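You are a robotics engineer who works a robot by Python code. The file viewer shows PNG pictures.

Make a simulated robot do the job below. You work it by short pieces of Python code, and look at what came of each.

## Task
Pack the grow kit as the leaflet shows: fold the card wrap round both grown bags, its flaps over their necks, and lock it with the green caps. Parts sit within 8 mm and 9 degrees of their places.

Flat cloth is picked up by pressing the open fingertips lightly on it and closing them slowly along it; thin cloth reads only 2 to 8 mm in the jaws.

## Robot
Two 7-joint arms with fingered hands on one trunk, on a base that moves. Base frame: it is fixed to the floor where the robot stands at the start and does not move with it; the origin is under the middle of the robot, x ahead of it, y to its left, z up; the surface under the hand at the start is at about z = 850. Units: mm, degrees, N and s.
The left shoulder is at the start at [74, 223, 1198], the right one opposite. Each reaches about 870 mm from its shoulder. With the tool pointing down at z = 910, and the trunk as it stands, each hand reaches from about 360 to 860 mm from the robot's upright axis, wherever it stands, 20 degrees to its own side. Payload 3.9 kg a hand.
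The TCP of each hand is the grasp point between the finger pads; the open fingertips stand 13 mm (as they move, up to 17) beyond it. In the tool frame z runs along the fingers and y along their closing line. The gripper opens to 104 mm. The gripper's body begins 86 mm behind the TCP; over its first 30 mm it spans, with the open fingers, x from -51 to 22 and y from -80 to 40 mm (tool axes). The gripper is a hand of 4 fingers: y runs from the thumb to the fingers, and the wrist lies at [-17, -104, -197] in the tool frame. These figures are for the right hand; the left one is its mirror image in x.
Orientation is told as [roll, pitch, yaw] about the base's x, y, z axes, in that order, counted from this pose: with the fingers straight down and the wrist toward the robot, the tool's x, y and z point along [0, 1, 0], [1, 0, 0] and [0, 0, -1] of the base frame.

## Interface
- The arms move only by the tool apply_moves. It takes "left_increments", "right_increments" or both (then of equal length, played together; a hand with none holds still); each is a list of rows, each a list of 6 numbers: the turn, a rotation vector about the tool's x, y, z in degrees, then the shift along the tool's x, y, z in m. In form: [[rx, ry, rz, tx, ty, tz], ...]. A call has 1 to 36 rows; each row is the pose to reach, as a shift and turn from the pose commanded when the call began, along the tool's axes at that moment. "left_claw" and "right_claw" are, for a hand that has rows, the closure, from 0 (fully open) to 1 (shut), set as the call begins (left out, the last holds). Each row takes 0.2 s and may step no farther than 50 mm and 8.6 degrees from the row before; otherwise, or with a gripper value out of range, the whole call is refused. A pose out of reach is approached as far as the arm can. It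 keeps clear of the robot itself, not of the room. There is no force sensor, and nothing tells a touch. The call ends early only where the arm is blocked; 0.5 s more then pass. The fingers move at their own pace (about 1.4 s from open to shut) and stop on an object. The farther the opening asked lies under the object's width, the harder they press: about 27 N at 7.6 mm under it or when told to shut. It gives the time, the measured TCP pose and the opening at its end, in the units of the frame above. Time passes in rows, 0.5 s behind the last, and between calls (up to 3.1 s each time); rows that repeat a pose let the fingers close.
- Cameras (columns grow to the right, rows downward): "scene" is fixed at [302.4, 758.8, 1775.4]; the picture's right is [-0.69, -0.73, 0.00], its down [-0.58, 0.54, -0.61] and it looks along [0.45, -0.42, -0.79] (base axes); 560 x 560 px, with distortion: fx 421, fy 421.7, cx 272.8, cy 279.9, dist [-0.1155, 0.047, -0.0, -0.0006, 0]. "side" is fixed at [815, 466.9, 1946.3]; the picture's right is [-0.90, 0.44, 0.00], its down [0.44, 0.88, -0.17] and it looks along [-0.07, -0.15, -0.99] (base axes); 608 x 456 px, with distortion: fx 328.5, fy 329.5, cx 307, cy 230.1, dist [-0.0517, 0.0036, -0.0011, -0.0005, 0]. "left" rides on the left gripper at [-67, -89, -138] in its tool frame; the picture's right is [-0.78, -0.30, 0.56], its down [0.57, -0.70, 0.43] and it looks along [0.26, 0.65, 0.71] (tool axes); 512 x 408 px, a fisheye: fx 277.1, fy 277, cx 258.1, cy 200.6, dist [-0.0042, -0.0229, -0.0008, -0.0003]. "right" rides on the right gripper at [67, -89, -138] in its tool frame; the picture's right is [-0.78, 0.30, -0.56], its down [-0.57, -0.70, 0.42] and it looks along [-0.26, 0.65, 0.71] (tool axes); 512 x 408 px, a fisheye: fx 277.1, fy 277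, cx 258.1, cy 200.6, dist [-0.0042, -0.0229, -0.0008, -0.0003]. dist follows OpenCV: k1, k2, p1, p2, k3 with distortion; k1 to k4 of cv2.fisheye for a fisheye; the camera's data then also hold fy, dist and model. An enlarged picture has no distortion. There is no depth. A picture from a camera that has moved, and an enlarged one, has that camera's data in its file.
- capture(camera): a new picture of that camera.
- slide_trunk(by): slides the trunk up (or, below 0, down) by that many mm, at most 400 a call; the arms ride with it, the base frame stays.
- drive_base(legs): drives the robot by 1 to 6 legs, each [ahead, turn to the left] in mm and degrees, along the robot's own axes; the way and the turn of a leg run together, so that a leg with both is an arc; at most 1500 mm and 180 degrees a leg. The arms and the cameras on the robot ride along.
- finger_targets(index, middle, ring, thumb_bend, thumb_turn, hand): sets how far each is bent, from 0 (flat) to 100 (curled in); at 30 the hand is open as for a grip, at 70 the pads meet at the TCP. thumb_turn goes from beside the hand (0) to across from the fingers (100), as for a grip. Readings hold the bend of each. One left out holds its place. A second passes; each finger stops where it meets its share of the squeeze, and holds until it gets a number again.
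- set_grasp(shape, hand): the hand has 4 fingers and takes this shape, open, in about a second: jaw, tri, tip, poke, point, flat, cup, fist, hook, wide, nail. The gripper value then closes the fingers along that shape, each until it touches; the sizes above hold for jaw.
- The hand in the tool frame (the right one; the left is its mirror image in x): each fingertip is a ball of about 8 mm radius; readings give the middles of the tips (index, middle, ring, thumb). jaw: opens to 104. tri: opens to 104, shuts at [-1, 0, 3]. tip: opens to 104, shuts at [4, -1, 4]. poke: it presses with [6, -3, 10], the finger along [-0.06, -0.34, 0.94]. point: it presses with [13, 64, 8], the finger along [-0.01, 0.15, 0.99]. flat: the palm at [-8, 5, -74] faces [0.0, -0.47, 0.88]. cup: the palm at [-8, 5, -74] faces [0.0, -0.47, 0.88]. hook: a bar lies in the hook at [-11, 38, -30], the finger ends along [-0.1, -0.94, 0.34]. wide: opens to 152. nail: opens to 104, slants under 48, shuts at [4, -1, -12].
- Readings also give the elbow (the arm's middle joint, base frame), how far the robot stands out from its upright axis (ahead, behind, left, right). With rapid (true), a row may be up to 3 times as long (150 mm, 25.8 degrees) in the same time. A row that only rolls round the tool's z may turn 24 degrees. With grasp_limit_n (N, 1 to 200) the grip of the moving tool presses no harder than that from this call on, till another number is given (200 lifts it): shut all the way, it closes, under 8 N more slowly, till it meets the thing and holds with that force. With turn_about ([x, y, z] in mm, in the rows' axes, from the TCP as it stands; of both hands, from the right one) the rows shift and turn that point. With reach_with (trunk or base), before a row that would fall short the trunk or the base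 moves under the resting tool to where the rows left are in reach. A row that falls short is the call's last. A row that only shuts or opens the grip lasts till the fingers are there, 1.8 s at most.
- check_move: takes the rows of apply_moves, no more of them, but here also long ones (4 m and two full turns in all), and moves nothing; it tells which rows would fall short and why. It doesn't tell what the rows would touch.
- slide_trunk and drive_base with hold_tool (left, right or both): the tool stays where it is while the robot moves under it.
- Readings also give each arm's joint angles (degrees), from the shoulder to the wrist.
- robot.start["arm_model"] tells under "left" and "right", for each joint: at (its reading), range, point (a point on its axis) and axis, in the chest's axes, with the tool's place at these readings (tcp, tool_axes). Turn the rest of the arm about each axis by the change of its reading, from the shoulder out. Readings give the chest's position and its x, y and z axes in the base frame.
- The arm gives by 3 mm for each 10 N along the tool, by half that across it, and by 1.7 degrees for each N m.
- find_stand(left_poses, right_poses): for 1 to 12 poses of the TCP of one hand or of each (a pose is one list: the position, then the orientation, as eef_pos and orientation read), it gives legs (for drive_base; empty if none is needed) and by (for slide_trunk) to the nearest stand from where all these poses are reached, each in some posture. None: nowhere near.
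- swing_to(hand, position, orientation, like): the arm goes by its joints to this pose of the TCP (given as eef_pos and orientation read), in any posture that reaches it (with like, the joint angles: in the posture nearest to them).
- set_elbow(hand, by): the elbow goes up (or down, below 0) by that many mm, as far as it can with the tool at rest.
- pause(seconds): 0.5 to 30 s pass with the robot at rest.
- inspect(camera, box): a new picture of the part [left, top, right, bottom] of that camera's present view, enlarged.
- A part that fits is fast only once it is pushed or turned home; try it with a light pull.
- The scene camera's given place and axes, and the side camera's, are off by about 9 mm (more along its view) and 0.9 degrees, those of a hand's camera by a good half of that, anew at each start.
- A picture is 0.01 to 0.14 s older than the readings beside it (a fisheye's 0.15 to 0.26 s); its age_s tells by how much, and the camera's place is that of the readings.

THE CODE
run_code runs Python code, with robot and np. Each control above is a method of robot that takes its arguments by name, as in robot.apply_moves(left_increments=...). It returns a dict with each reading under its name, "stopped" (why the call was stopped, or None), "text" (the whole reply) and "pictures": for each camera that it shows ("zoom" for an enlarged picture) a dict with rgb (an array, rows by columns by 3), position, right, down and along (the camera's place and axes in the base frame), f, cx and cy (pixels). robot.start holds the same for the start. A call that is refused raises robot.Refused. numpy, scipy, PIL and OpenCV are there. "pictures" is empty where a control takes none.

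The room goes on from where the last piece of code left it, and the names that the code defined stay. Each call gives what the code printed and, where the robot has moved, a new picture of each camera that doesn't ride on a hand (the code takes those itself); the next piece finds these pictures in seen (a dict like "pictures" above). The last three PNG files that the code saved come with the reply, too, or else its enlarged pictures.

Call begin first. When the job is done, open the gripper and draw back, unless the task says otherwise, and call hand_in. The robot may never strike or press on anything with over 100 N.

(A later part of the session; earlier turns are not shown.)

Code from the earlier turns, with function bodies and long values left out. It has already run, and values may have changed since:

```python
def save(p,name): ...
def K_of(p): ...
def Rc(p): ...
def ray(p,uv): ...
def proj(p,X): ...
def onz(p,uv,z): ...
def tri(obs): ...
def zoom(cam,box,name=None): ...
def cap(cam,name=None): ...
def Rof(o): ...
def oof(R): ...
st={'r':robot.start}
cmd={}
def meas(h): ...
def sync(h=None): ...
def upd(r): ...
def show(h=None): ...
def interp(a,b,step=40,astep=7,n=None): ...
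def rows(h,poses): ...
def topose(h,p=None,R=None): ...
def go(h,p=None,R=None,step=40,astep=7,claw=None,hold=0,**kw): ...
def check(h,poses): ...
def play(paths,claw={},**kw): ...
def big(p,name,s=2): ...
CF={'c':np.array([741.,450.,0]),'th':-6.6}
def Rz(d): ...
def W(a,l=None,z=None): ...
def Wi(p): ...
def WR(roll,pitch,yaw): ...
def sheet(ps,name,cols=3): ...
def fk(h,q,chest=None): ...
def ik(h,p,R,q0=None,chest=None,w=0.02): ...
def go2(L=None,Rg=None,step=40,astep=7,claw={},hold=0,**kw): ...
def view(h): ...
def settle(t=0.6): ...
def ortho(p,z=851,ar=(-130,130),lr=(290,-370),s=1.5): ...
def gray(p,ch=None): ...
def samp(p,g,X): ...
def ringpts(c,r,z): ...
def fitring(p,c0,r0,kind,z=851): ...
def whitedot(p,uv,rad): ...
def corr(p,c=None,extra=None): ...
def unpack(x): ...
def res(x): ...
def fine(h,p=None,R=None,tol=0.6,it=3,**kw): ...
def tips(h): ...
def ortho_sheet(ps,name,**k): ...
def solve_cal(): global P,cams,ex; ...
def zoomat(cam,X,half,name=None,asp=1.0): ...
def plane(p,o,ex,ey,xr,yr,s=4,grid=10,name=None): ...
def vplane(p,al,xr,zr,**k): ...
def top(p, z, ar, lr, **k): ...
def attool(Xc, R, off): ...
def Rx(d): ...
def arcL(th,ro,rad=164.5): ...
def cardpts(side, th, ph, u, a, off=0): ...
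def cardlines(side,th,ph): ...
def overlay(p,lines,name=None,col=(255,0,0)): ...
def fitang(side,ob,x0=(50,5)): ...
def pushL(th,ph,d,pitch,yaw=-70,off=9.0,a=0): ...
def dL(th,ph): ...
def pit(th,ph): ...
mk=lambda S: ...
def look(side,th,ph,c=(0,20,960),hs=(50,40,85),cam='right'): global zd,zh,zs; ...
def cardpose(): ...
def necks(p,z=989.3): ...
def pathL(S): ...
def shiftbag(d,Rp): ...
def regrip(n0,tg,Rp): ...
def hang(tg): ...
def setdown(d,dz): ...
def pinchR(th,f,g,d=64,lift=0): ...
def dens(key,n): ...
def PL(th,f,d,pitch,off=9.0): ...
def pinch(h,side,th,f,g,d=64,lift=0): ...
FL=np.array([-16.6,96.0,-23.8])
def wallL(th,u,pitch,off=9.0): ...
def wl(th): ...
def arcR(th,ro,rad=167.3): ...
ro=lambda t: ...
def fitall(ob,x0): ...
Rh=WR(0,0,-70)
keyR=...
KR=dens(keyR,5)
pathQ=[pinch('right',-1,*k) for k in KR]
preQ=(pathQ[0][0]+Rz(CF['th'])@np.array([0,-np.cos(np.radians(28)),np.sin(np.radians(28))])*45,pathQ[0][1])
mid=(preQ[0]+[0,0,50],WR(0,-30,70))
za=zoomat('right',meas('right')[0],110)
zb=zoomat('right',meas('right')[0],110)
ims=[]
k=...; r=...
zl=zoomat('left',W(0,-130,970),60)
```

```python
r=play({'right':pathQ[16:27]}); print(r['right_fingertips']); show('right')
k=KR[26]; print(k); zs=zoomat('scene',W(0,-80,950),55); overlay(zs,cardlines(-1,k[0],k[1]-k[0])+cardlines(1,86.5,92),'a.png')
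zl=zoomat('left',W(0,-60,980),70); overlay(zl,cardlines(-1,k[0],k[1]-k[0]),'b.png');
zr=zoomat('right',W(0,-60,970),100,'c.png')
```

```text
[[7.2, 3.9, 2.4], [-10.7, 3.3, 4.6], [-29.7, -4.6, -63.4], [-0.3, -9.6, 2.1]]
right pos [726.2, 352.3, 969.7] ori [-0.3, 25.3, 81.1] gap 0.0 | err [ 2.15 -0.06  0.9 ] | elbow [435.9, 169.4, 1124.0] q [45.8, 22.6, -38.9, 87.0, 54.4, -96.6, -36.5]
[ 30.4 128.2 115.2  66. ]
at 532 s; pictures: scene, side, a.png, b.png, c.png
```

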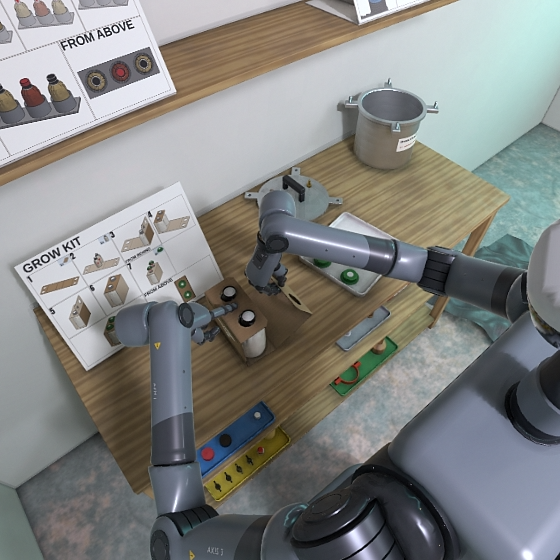

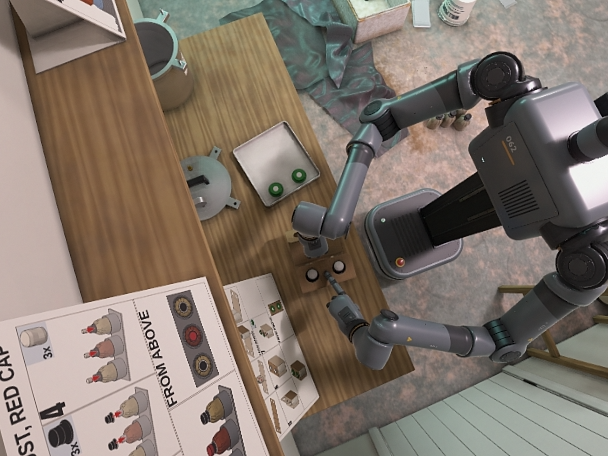

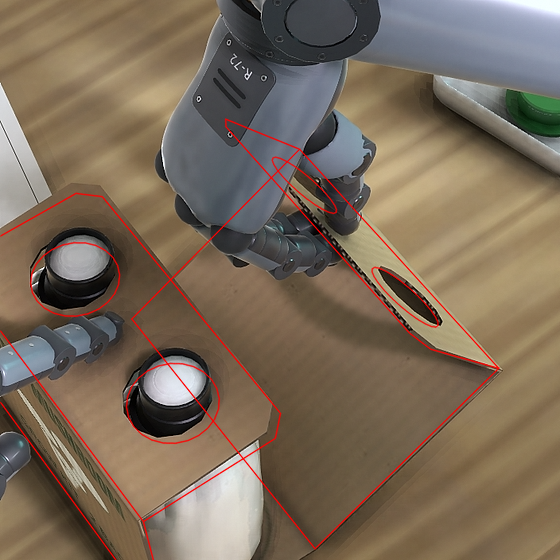

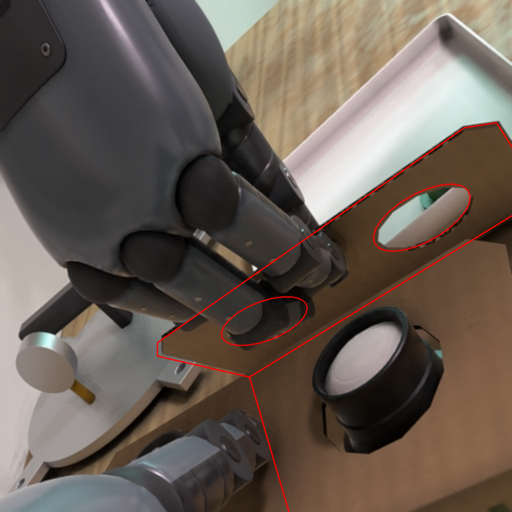

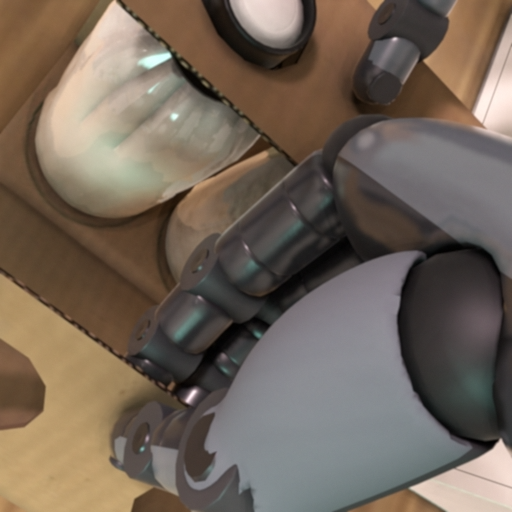

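```python
K4=np.linspace(KR[26],(22.5,140.5,117,66),6)[1:]
r=play({'right':[pinch('right',-1,*k) for k in K4]+[pinch('right',-1,*K4[-1])]*3}); show('right')
k=K4[-1]; zs=zoomat('scene',W(0,-80,950),55); overlay(zs,cardlines(-1,k[0],k[1]-k[0])+cardlines(1,86.5,92),'a.png')
K5=np.linspace(K4[-1],(39,120,110,66),10)[1:]
r=play({'right':[pinch('right',-1,*k) for k in K5]})
for c in (0.9,0.8,0.7): r=go('right',claw=c,hold=3)
p,R=cmd['right']; go('right',p-R[:,2]*45,step=6); go('right',W(-20,-200,1080),WR(0,5,75)); go('right',W(-120,-330,1010),WR(0,-5,35)); settle()
zs=zoomat('scene',W(0,-60,930),60); zd=zoomat('side',W(0,-60,930),50)
overlay(zs,cardlines(-1,38,80)+cardlines(1,86.5,92),'b.png'); overlay(zd,cardlines(-1,38,80)+cardlines(1,86.5,92),'c.png');
```

```text
right pos [725.7, 354.0, 945.1] ori [-0.1, 27.3, 81.4] gap 0.0 | err [ 1.29 -0.82  1.75] | elbow [441.1, 175.3, 1120.1] q [45.6, 21.4, -41.5, 83.8, 52.6, -94.4, -37.0]
at 548 s; pictures: scene, side, a.png, b.png, c.png
```

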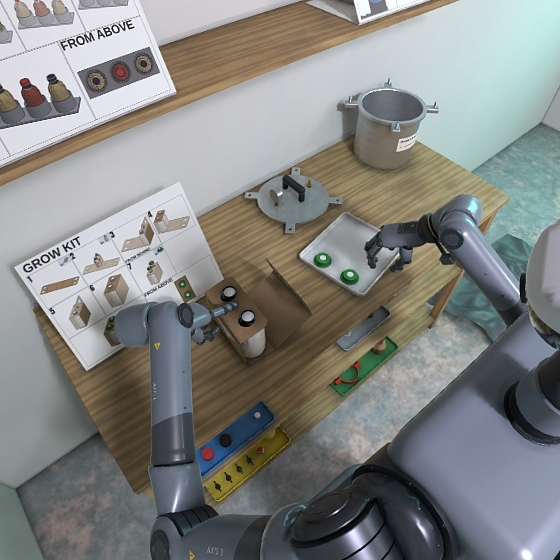

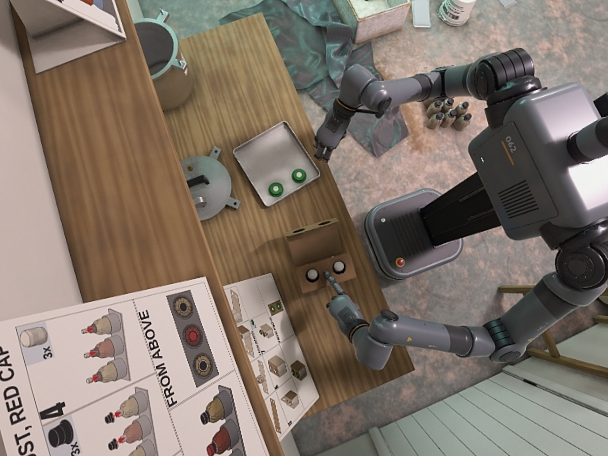

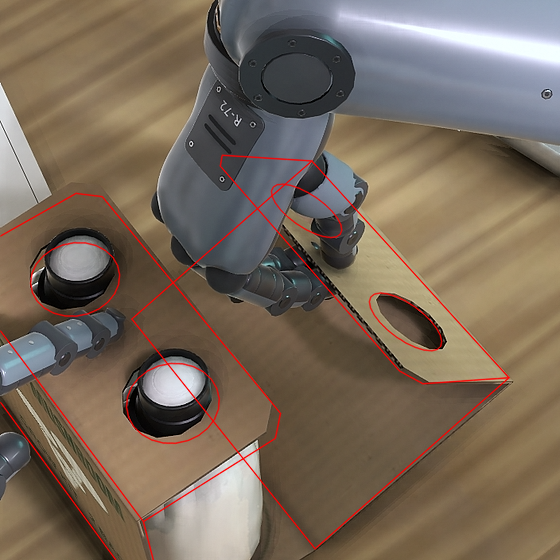

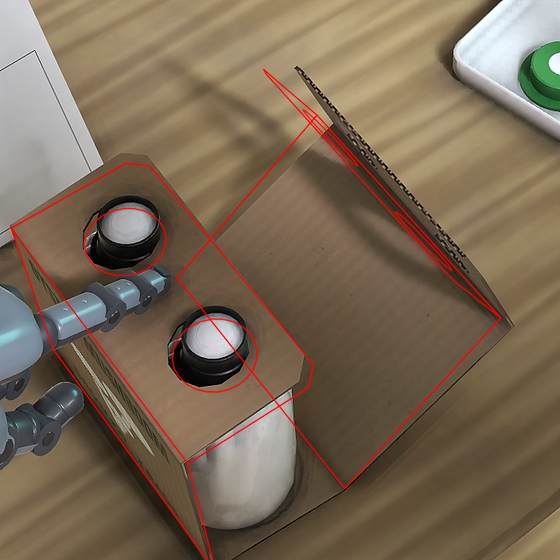

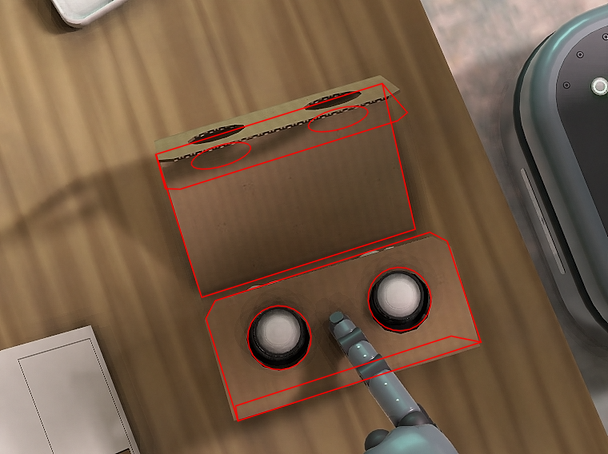

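```python
x,e=fitang(-1,[(zs,125.5,-82.5,(513,324)),(zs,125.5,82.5,(332,124)),(zd,125.5,-82.5,(381,76)),(zs,196.5,82.5,(294,69)),(zd,196.5,-82.5,(399,92)),(zd,167.8,41,(218,133)),(zd,167.8,-41,(333,100))],(32,77)); print(x,e)
go('right',claw=0.3,grasp_limit_n=200)
r=upd(robot.set_grasp(shape='point',hand='right')); r=upd(robot.finger_targets(index=0,hand='right')); r=settle(1.5); print(r['right_fingertips'],r['right_bend'])
FR=np.array(r['right_fingertips'][0])
th0=x[0]
def wallR(th,u,pitch,off=9.0):
    R=WR(0,pitch,78); return attool(cardpts(-1,th,0,u,0,off),R,FR),R
def wr(th): return wallR(th,114-6*(th-th0)/(90-th0),-8)
preR=wallR(th0,114,-8,off=11); preR=(preR[0]+Rz(CF['th'])@[-6,-32,6],preR[1])
print(check('right',[(preR[0]+[0,0,70],preR[1]),preR]+[wr(t) for t in np.arange(th0,95,5)]))
go('right',preR[0]+[0,0,70],preR[1]); fine('right',*preR,step=15); show('right'); print(tips('right'))
zoomat('scene',W(0,-190,900),60,'a.png'); zoomat('right',W(0,-160,900),100,'b.png');
```

```text
[29.82 81.15] 5.521827245277564
[[15.4, 94.8, -24.4], [-11.1, -6.7, -55.6], [-30.6, -9.6, -60.6], [17.5, 29.8, -25.4]] [0.0, 100.0, 100.0, 100.0, 88.0]
every row is in reach
right fingertips at the last pose, as now bent (base frame): [[736.0, 416.0, 959.0], [723.0, 307.0, 976.0], [740.0, 297.0, 980.0], [711.0, 356.0, 950.0]]
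right pos [692.0, 191.6, 866.0] ori [0.1, -7.9, 69.9] gap 49.8 | err [ 0.51 -0.3  -0.69] | elbow [311.6, 107.2, 1063.3] q [17.7, 30.4, -8.0, 84.7, 73.6, -80.0, -67.3]
[[  -7.43 -177.56  902.78]
 [  -1.12 -285.55  920.13]
 [  17.26 -292.99  924.65]
 [ -21.02 -240.28  895.29]]
at 563 s; pictures: scene, side, a.png, b.png
```

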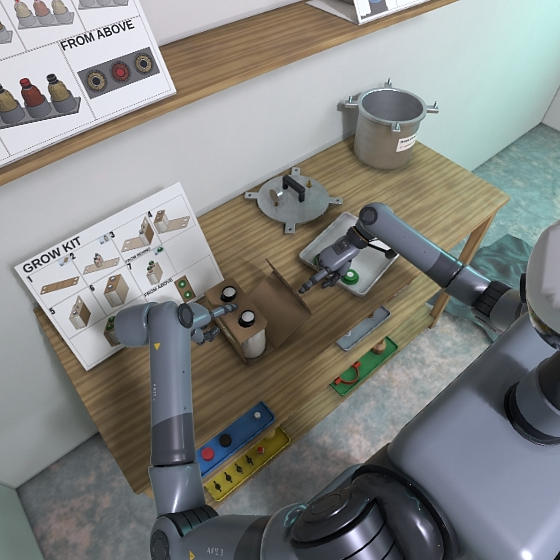

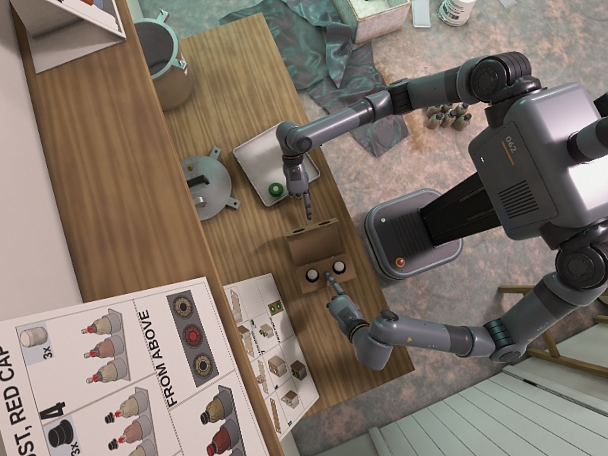

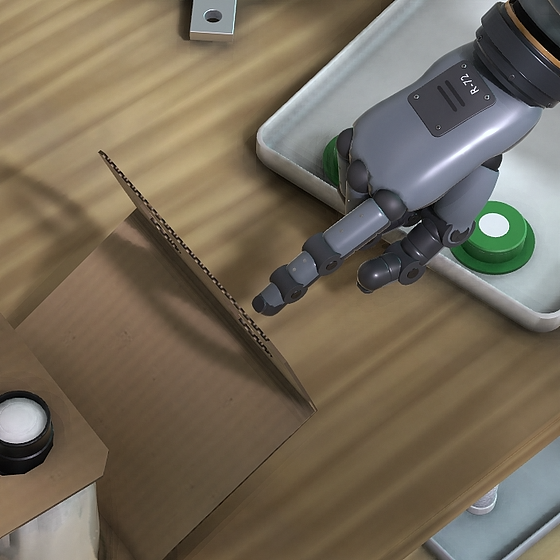

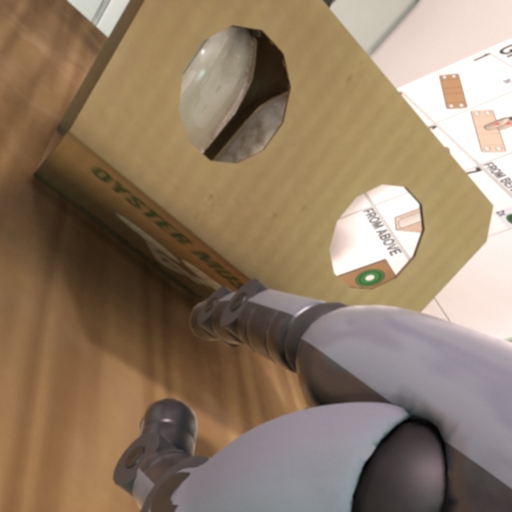

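```python
T0=wallR(th0,114,-8,off=10.5)
path=interp(cmd['right'],(T0[0]+Rz(CF['th'])@[0,-12,0],T0[1]),step=6); path+=interp(path[-1],T0,step=4)
r=play({'right':path+[wr(t) for t in np.arange(th0+1,50,2.5)]}); print(tips('right')[0],r['right_fingertips'][0])
za=zoomat('right',W(0,-120,930),100)
r=play({'right':[wr(t) for t in np.arange(52,73.1,3)]}); print(tips('right')[0],r['right_fingertips'][0]); show('right')
look(-1,70,80,c=(0,-30,970),hs=(50,42,85),cam='left'); save(za,'b.png')
```

```text
[  -1.68 -121.55  926.43] [16.9, 95.8, -24.4]
[ -2.61 -83.17 948.73] [16.0, 92.9, -20.8]
right pos [709.9, 285.6, 915.3] ori [0.2, -7.9, 69.8] gap 47.3 | err [-1.52 -0.09 -0.51] | elbow [331.6, 136.4, 1053.6] q [20.8, 24.7, -13.1, 93.7, 66.2, -80.1, -53.2]
at 569 s; pictures: scene, side, a.png, c.png, b.png
```

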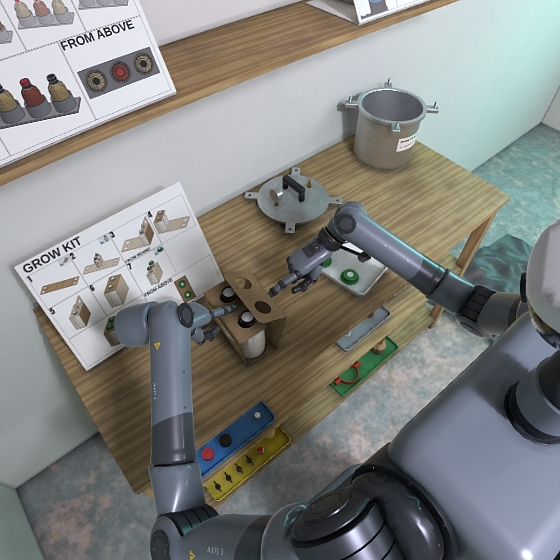

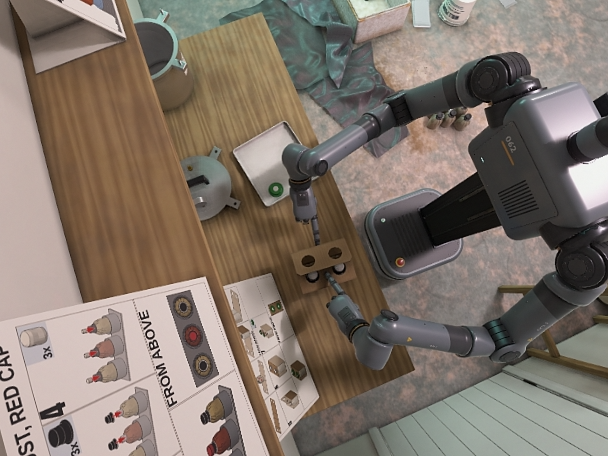

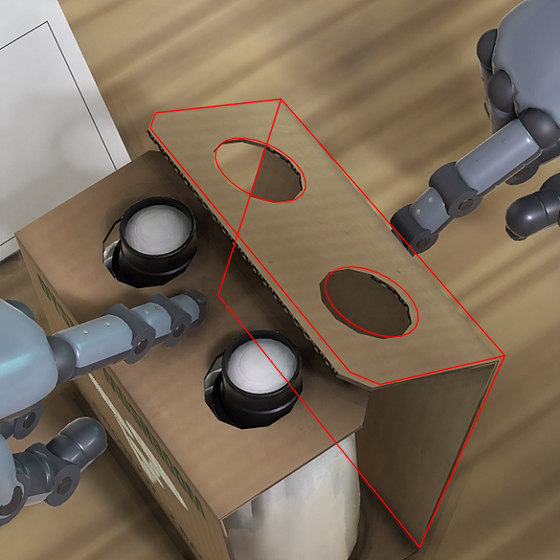

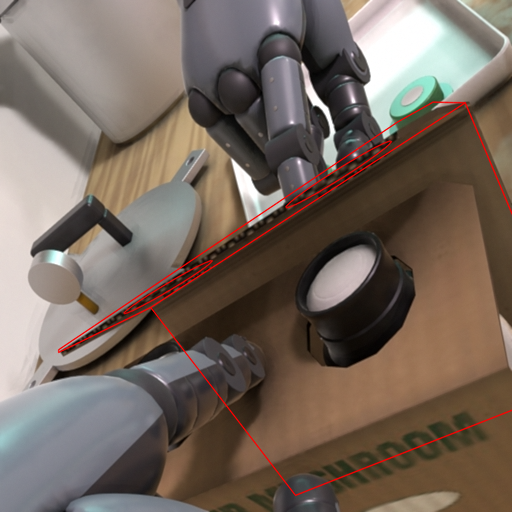

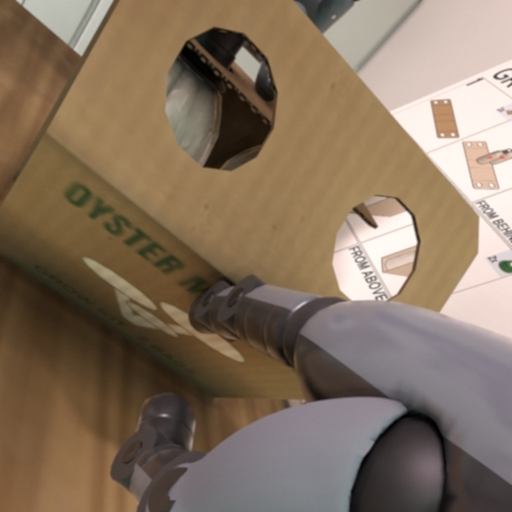

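```python
r=play({'right':[wr(t) for t in (75,77,79)]}); print(tips('right')[0])
p0=cmd['left'][0].copy(); Z=Rz(CF['th'])
play({'left':[(p0+Z@d,Rh) for d in ([0,0.5,2.5],[0,2,5],[-1,6,7],[-3,14,8],[-6,26,10],[-10,45,14],[-14,65,20])]})
za=zoomat('scene',W(0,-10,970),45)
r=play({'right':[wr(t) for t in (81,83,85,87)]}); print(tips('right')[0],r['right_fingertips'][0])
look(-1,85,82,c=(0,-10,970),hs=(45,42,70),cam='left'); sheet([za,overlay(zs,[])],'a.png',2); print(necks(zd))
```

```text
[ -0.95 -70.21 955.1 ]
[ -1.41 -50.82 963.03] [17.0, 100.1, -30.1]
[[ 36.66  -4.6 ]
 [-41.4   -1.99]]
at 574 s; pictures: scene, side, b.png, c.png, a.png
```

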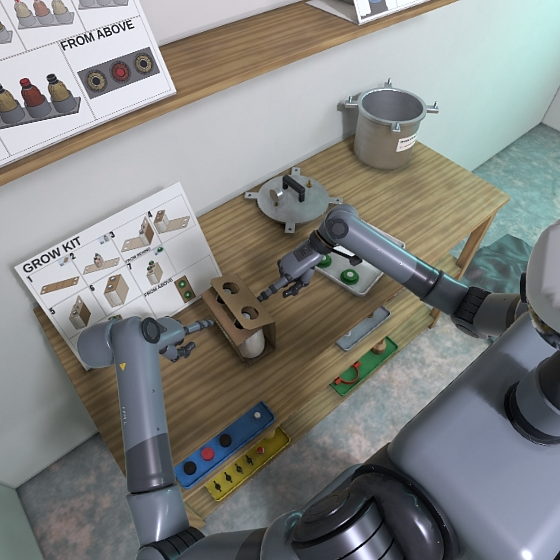

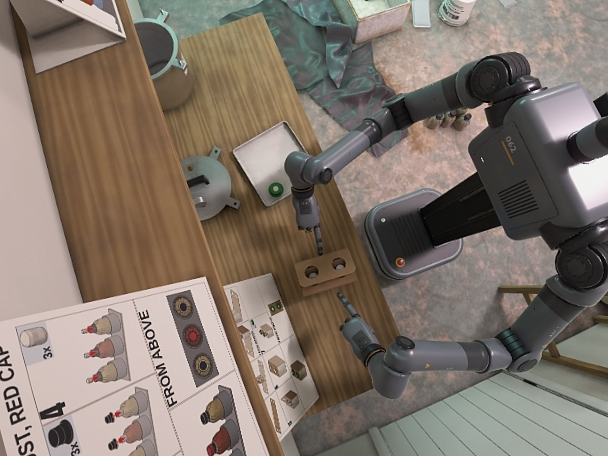

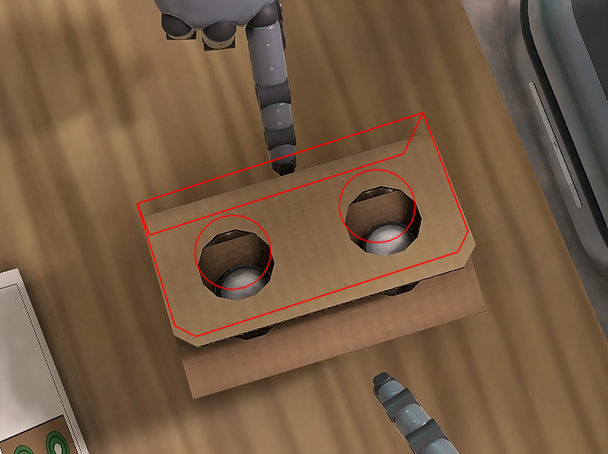

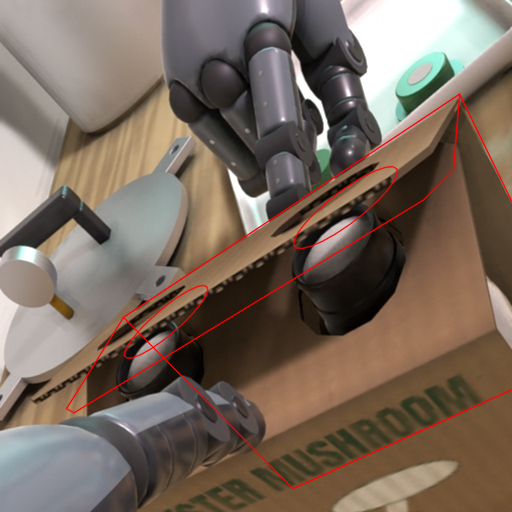

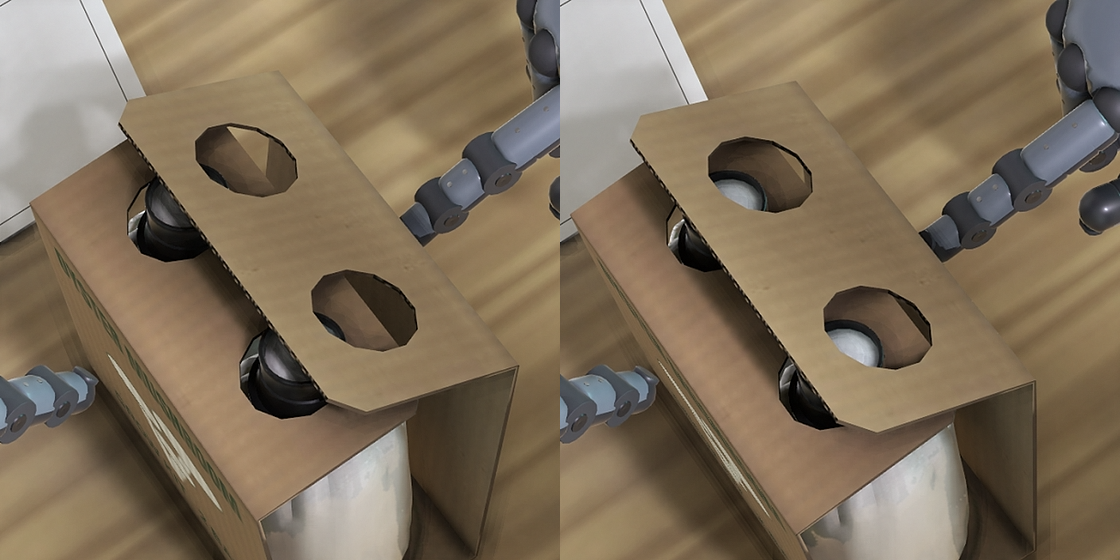

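```python
zs=zoomat('scene',W(0,0,915),48); L=cardlines(1,86.5,88)+cardlines(-1,85,82)
overlay(zs,L,'a.png'); save(zs,'b.png')
pr=cap('right'); pl=cap('left'); 
zr=zoomat('right',W(-40,-20,930),100); zl=zoomat('left',W(-40,20,930),100); sheet([overlay(zr,L),overlay(zl,L)],'c.png',2)
```

```text
at 574 s; pictures: a.png, b.png, c.png
```

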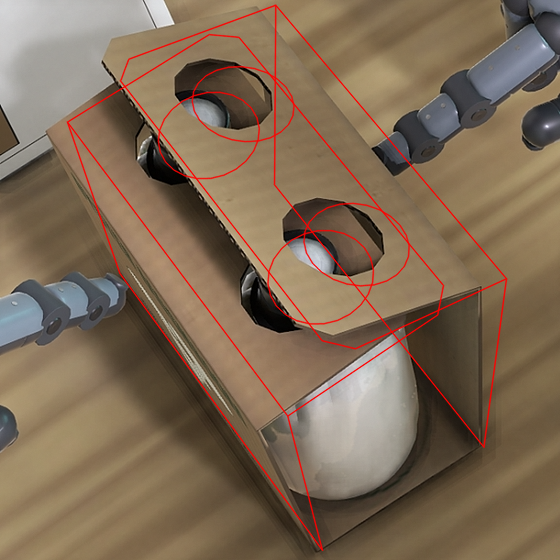

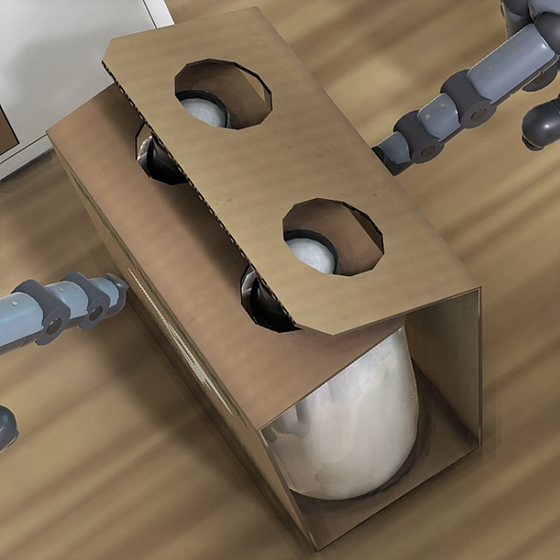

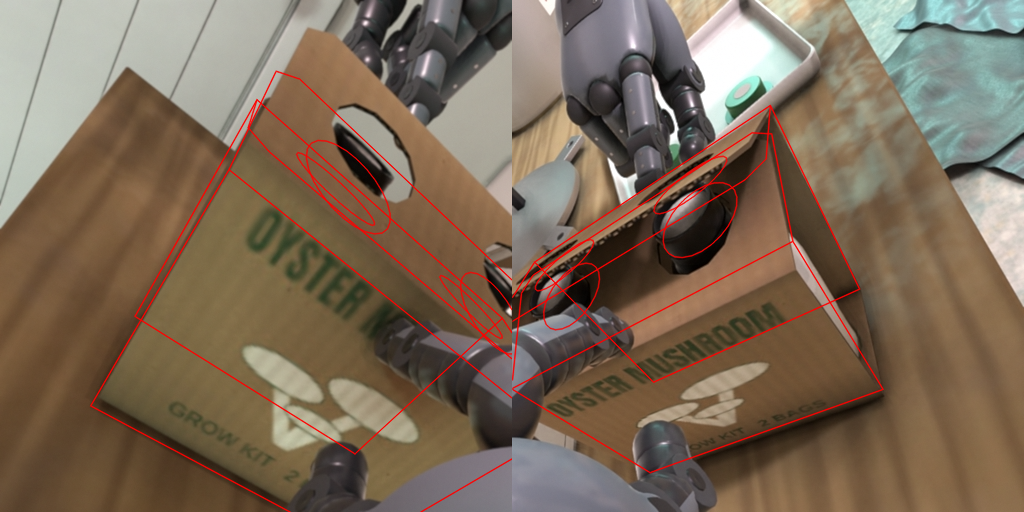

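```python
r=play({'right':[wr(t) for t in np.arange(85,50,-2.5)]}); settle(1)
zs=zoomat('scene',W(0,-10,915),52); zd=zoomat('side',W(0,-10,950),42); L=cardlines(1,86.5,86)+cardlines(-1,57,80)
overlay(zs,L,'a.png'); overlay(zd,L,'b.png')
sheet([top(zd,989.3,(-90,90),(-55,55),s=4),top(zs,989.3,(-90,90),(-55,55),s=4)],'c.png',2)
```

```text
at 578 s; pictures: scene, side, a.png, b.png, c.png
```

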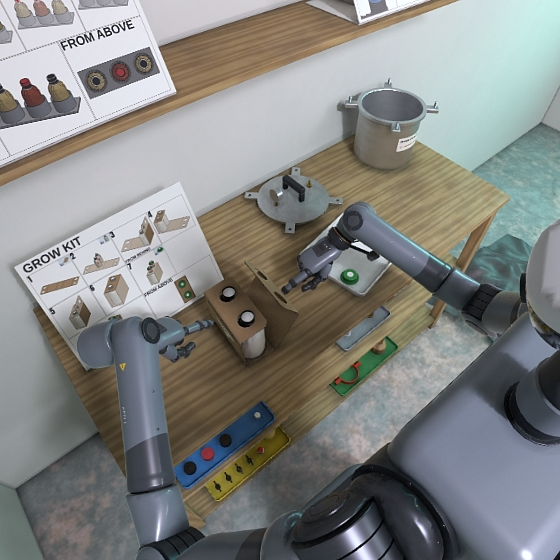

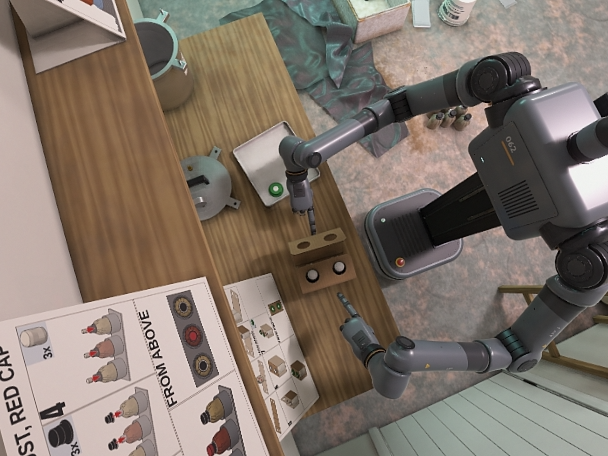

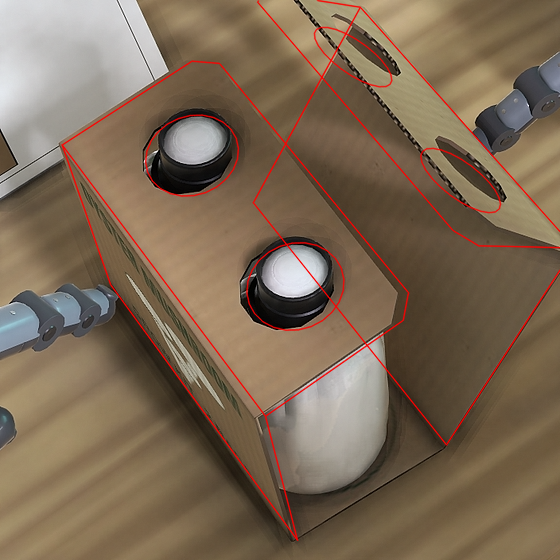

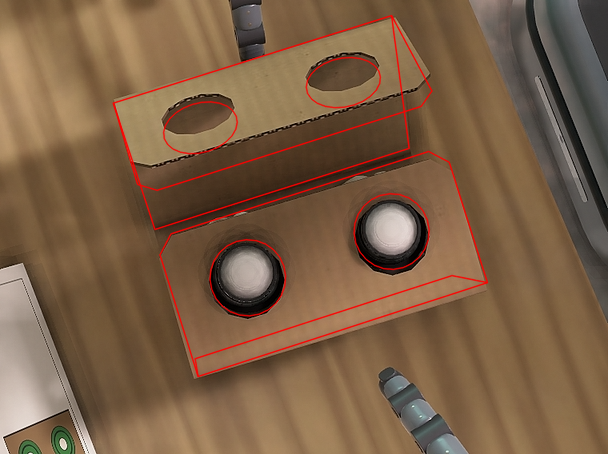

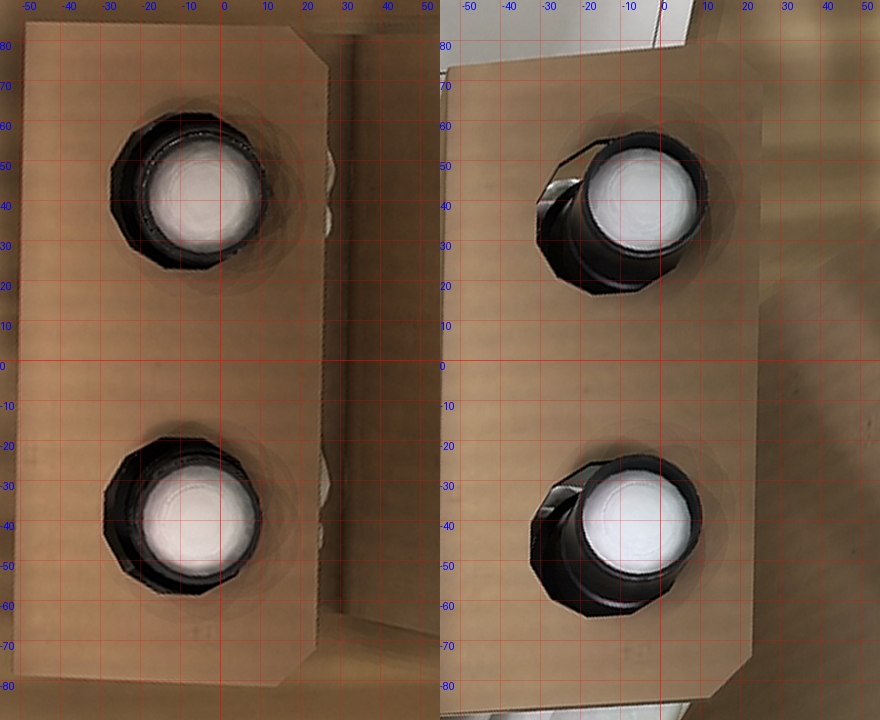

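```python
ob=[(zs,1,0,-82.5,(294,542)),(zs,-1,0,-82.5,(445,447)),(zs,1,123,-82.5,(259,417)),(zs,1,123,82.5,(60,147)),(zs,1,191.5,-82.5,(391,326)),
(zd,1,123,82.5,(193,377)),(zd,1,123,-82.5,(488,289)),(zd,-1,125.5,82.5,(113,98)),(zd,-1,125.5,-82.5,(394,16)),(zd,1,165.3,41,(247,279)),(zd,1,165.3,-41,(392,236)),(zd,-1,167.8,41,(198,114)),(zd,-1,167.8,-41,(342,72)),(zd,1,191.5,82.5,(160,258))]
x,e=fitall(ob,[85,87,56,76]); print(x,e,CF); print(necks(zd))
def wl(th): return wallL(th,106,-8)
pre=wallL(85,106,-8,off=25)
go('left',pre[0]+Rz(CF['th'])@[0,12,25],pre[1],step=15); fine('left',*pre,step=10)
r=play({'left':interp(cmd['left'],wl(85),step=4)+[wl(t) for t in np.arange(86,92.1,1)]}); print(tips('left')[0],r['left_fingertips'][0])
def topcheck(name='c.png'):
    global zs,zd
    zs=zoomat('scene',W(0,-10,915),52); zd=zoomat('side',W(0,-10,950),42)
    sheet([top(zd,989.3,(-90,90),(-55,55),s=4),top(zs,989.3,(-90,90),(-55,55),s=4)],name,2); print('necks',necks(zd).tolist())
topcheck(); overlay(zs,cardlines(1,90,80)+cardlines(-1,*x[5:7]),'a.png');
```

```text
[ 0.17 -0.04 -0.9  85.56 88.09 56.57 71.46] 5.804849911277131 {'c': array([740.64, 456.6 ,   0.  ]), 'th': np.float64(-9.308287889296217)}
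[[ 40.83   4.7 ]
 [-40.5    5.  ]]
[ -0.42  46.08 959.9 ] [-17.4, 97.0, -25.5]
necks [[41.0, -3.0], [-40.0, -2.5]]
at 586 s; pictures: scene, side, c.png, a.png
```

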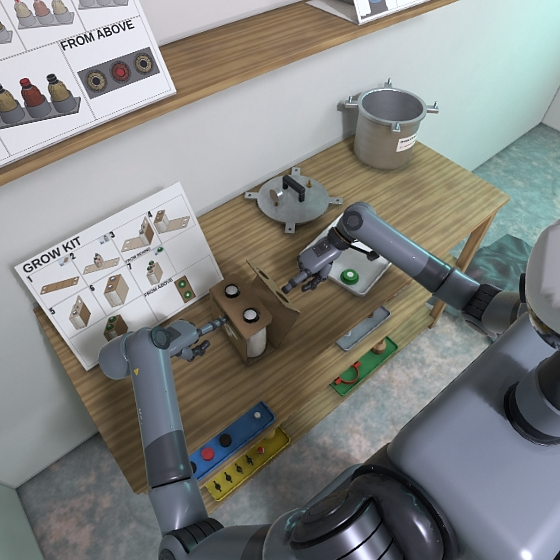

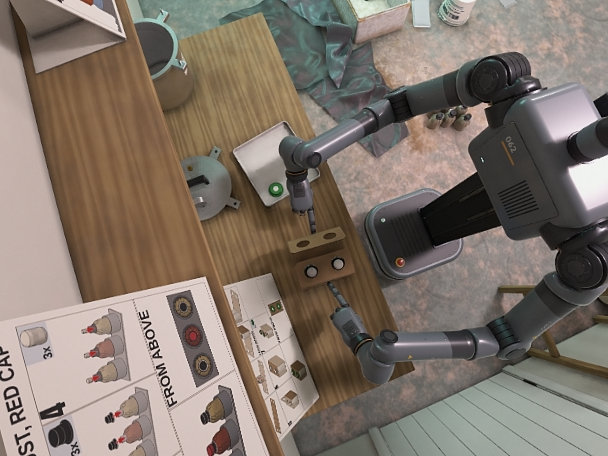

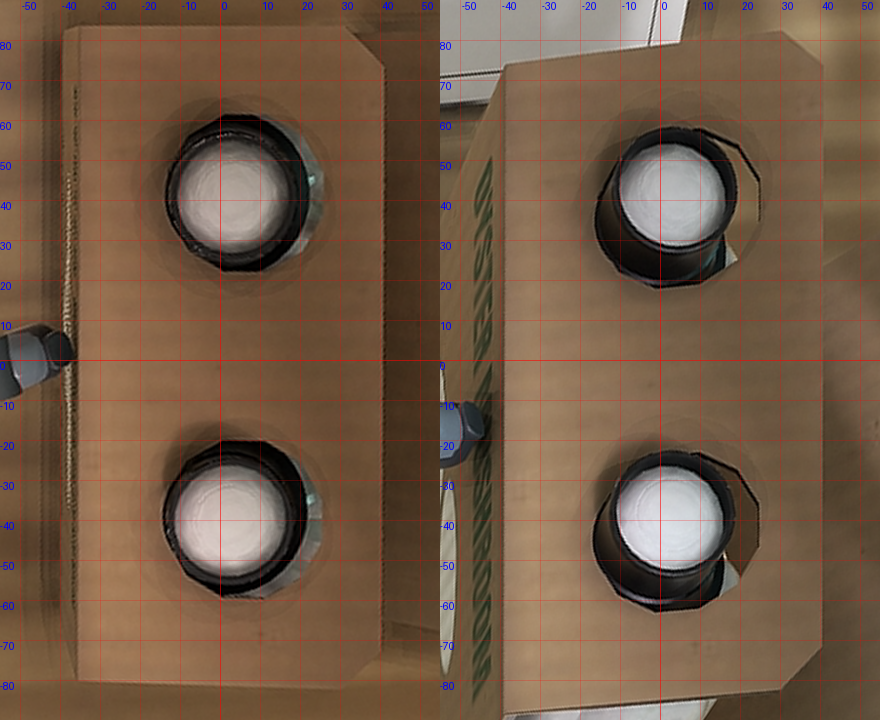

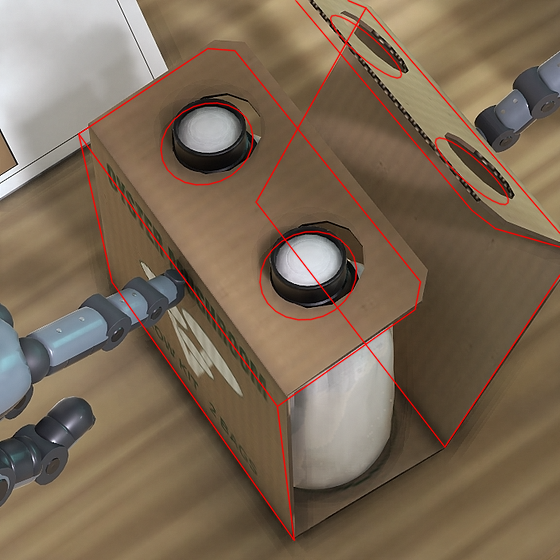

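```python
r=play({'left':[wl(t) for t in (91.3,90.6,90,90)]}); settle(1); print(tips('left')[0],st['r']['left_fingertips'][0])
topcheck(); overlay(zs,cardlines(1,90,80)+cardlines(-1,*x[5:7]),'a.png')
zl=zoomat('scene',W(-41,0,870),22); top(zl,851.5,(-100,10),(-55,55),s=6,name='b.png');
```

```text
[  0.55  48.01 961.98] [-16.5, 99.1, -28.3]
necks [[41.26753234863281, -1.015960693359375], [-40.25, -0.75]]
at 588 s; pictures: scene, side, c.png, a.png, b.png
```

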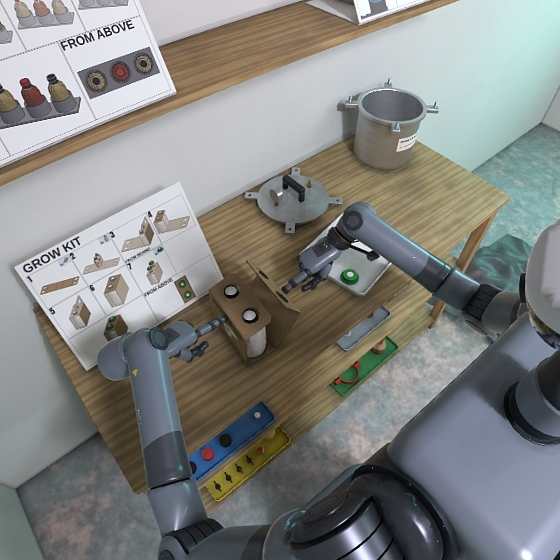

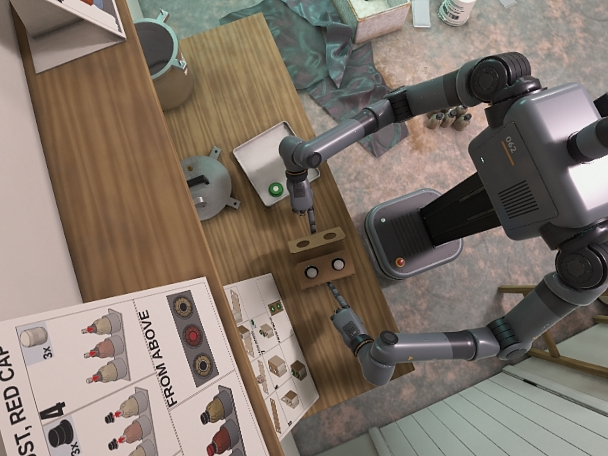

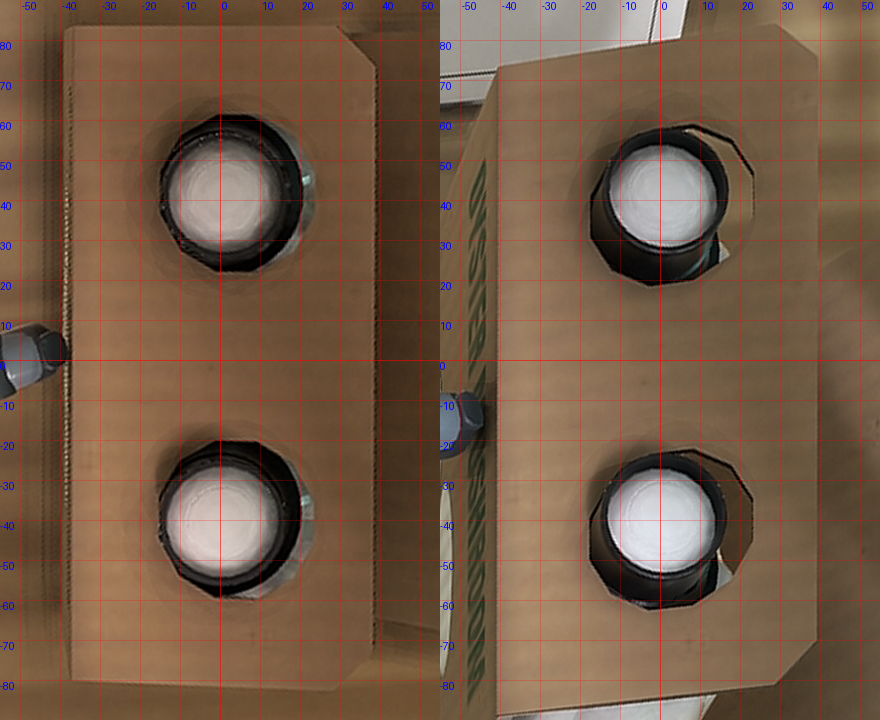

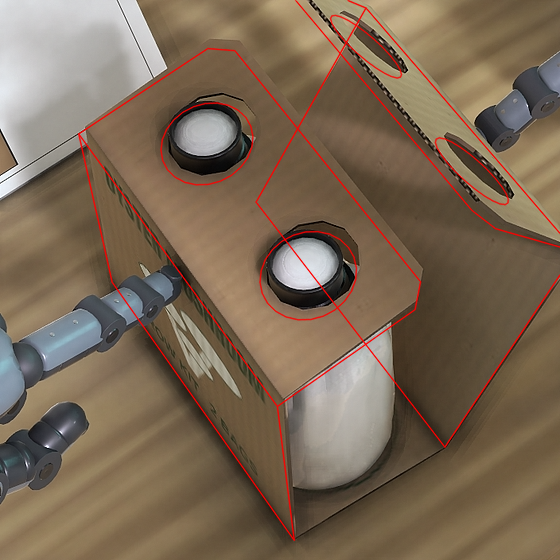

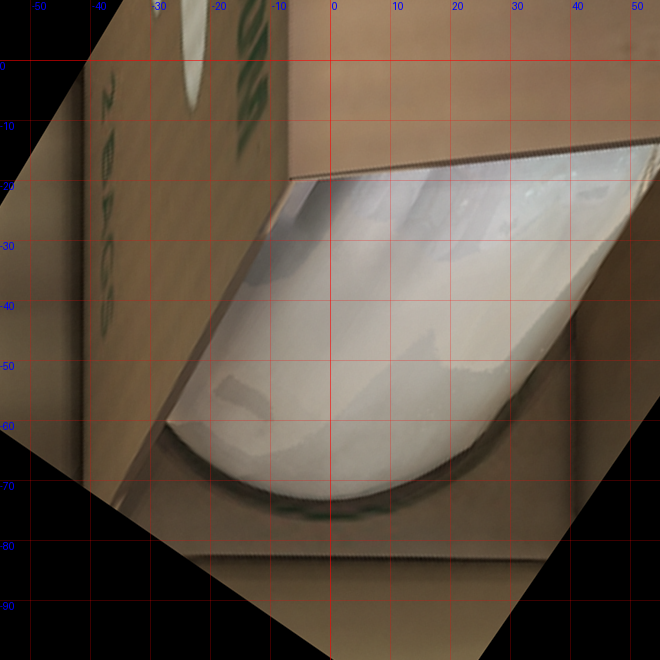

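```python
r=play({'left':[wl(t) for t in (89.3,88.6,88,88)]}); settle(1); print(tips('left')[0],st['r']['left_fingertips'][0])
topcheck()
```

```text
[  0.96  55.27 952.93] [-15.8, 94.0, -20.6]
necks [[40.8125, 2.15625], [-40.5, 2.0]]
at 591 s; pictures: scene, side, c.png
```

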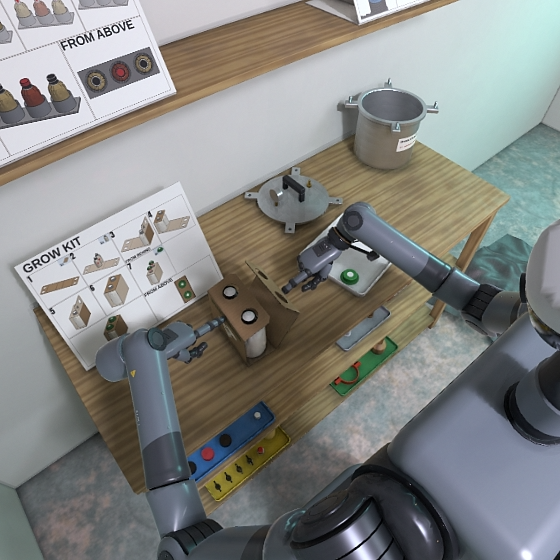

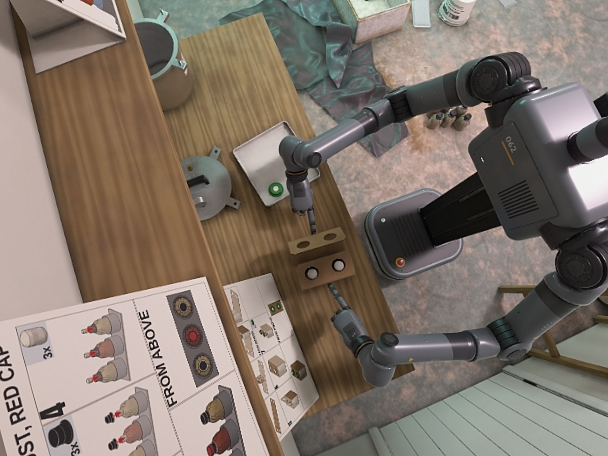

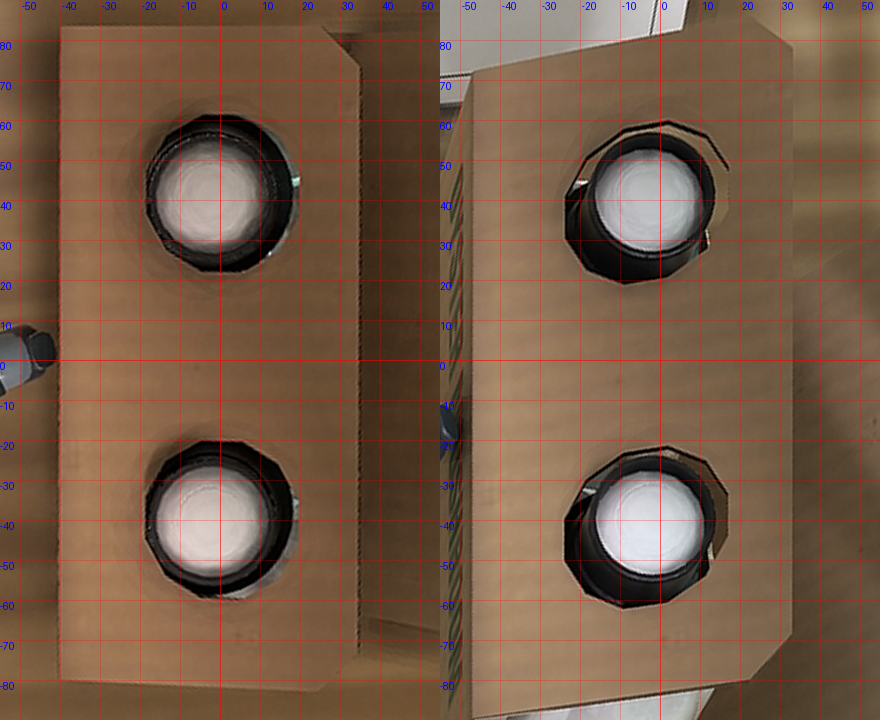

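```python
p,R=cmd['right']; go('right',p+Rz(CF['th'])@[-8,-45,15],step=12); go('right',W(-60,-230,1090),WR(0,0,40))
r=upd(robot.set_grasp(shape='tri',hand='right')); go('right',claw=0.55,hold=4,grasp_limit_n=22); print(st['r']['right_finger_gap'],st['r']['right_fingertips'])
NO2=[-1.2,-1.0,3.5]; Rp=WR(0,0,0)
print(check('right',[(attool([-40.5,2,1080],Rp,NO2),Rp),(attool([-40.5,2,984],Rp,NO2),Rp),(attool([41,2,984],Rp,NO2),Rp)]))
go('right',attool([-40.5,0,1085],Rp,NO2),Rp); fine('right',attool([-40.5,2.1,1012],Rp,NO2),Rp,step=15); show('right'); print(tips('right'))
zoomat('scene',W(0,-10,1000),55,'a.png'); zoomat('left',W(-20,-10,1010),90,'b.png'); z=zoomat('right',W(-41,0,970),100,'c.png')
```

```text
46.4 [[10.8, 31.2, 4.1], [-10.5, 31.9, 3.8], [-29.5, -6.9, -53.8], [-0.1, -31.7, 3.5]]
every row is in reach
right fingertips at the last pose, as now bent (base frame): [[814.0, 458.0, 982.0], [811.0, 438.0, 982.0], [770.0, 425.0, 1040.0], [750.0, 458.0, 983.0]]
right pos [702.1, 465.4, 1017.1] ori [0.0, -0.3, -8.9] gap 46.4 | err [-0.1  -0.84  1.6 ] | elbow [405.7, 209.5, 1075.4] q [37.4, 13.9, -52.0, 105.6, 4.7, -98.2, 65.6]
[[  -8.32   13.47 1013.16]
 [  -7.47   -7.82 1013.47]
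 [ -46.43  -27.1  1070.86]
 [ -71.14    2.13 1013.43]]
at 605 s; pictures: scene, side, a.png, b.png, c.png
```

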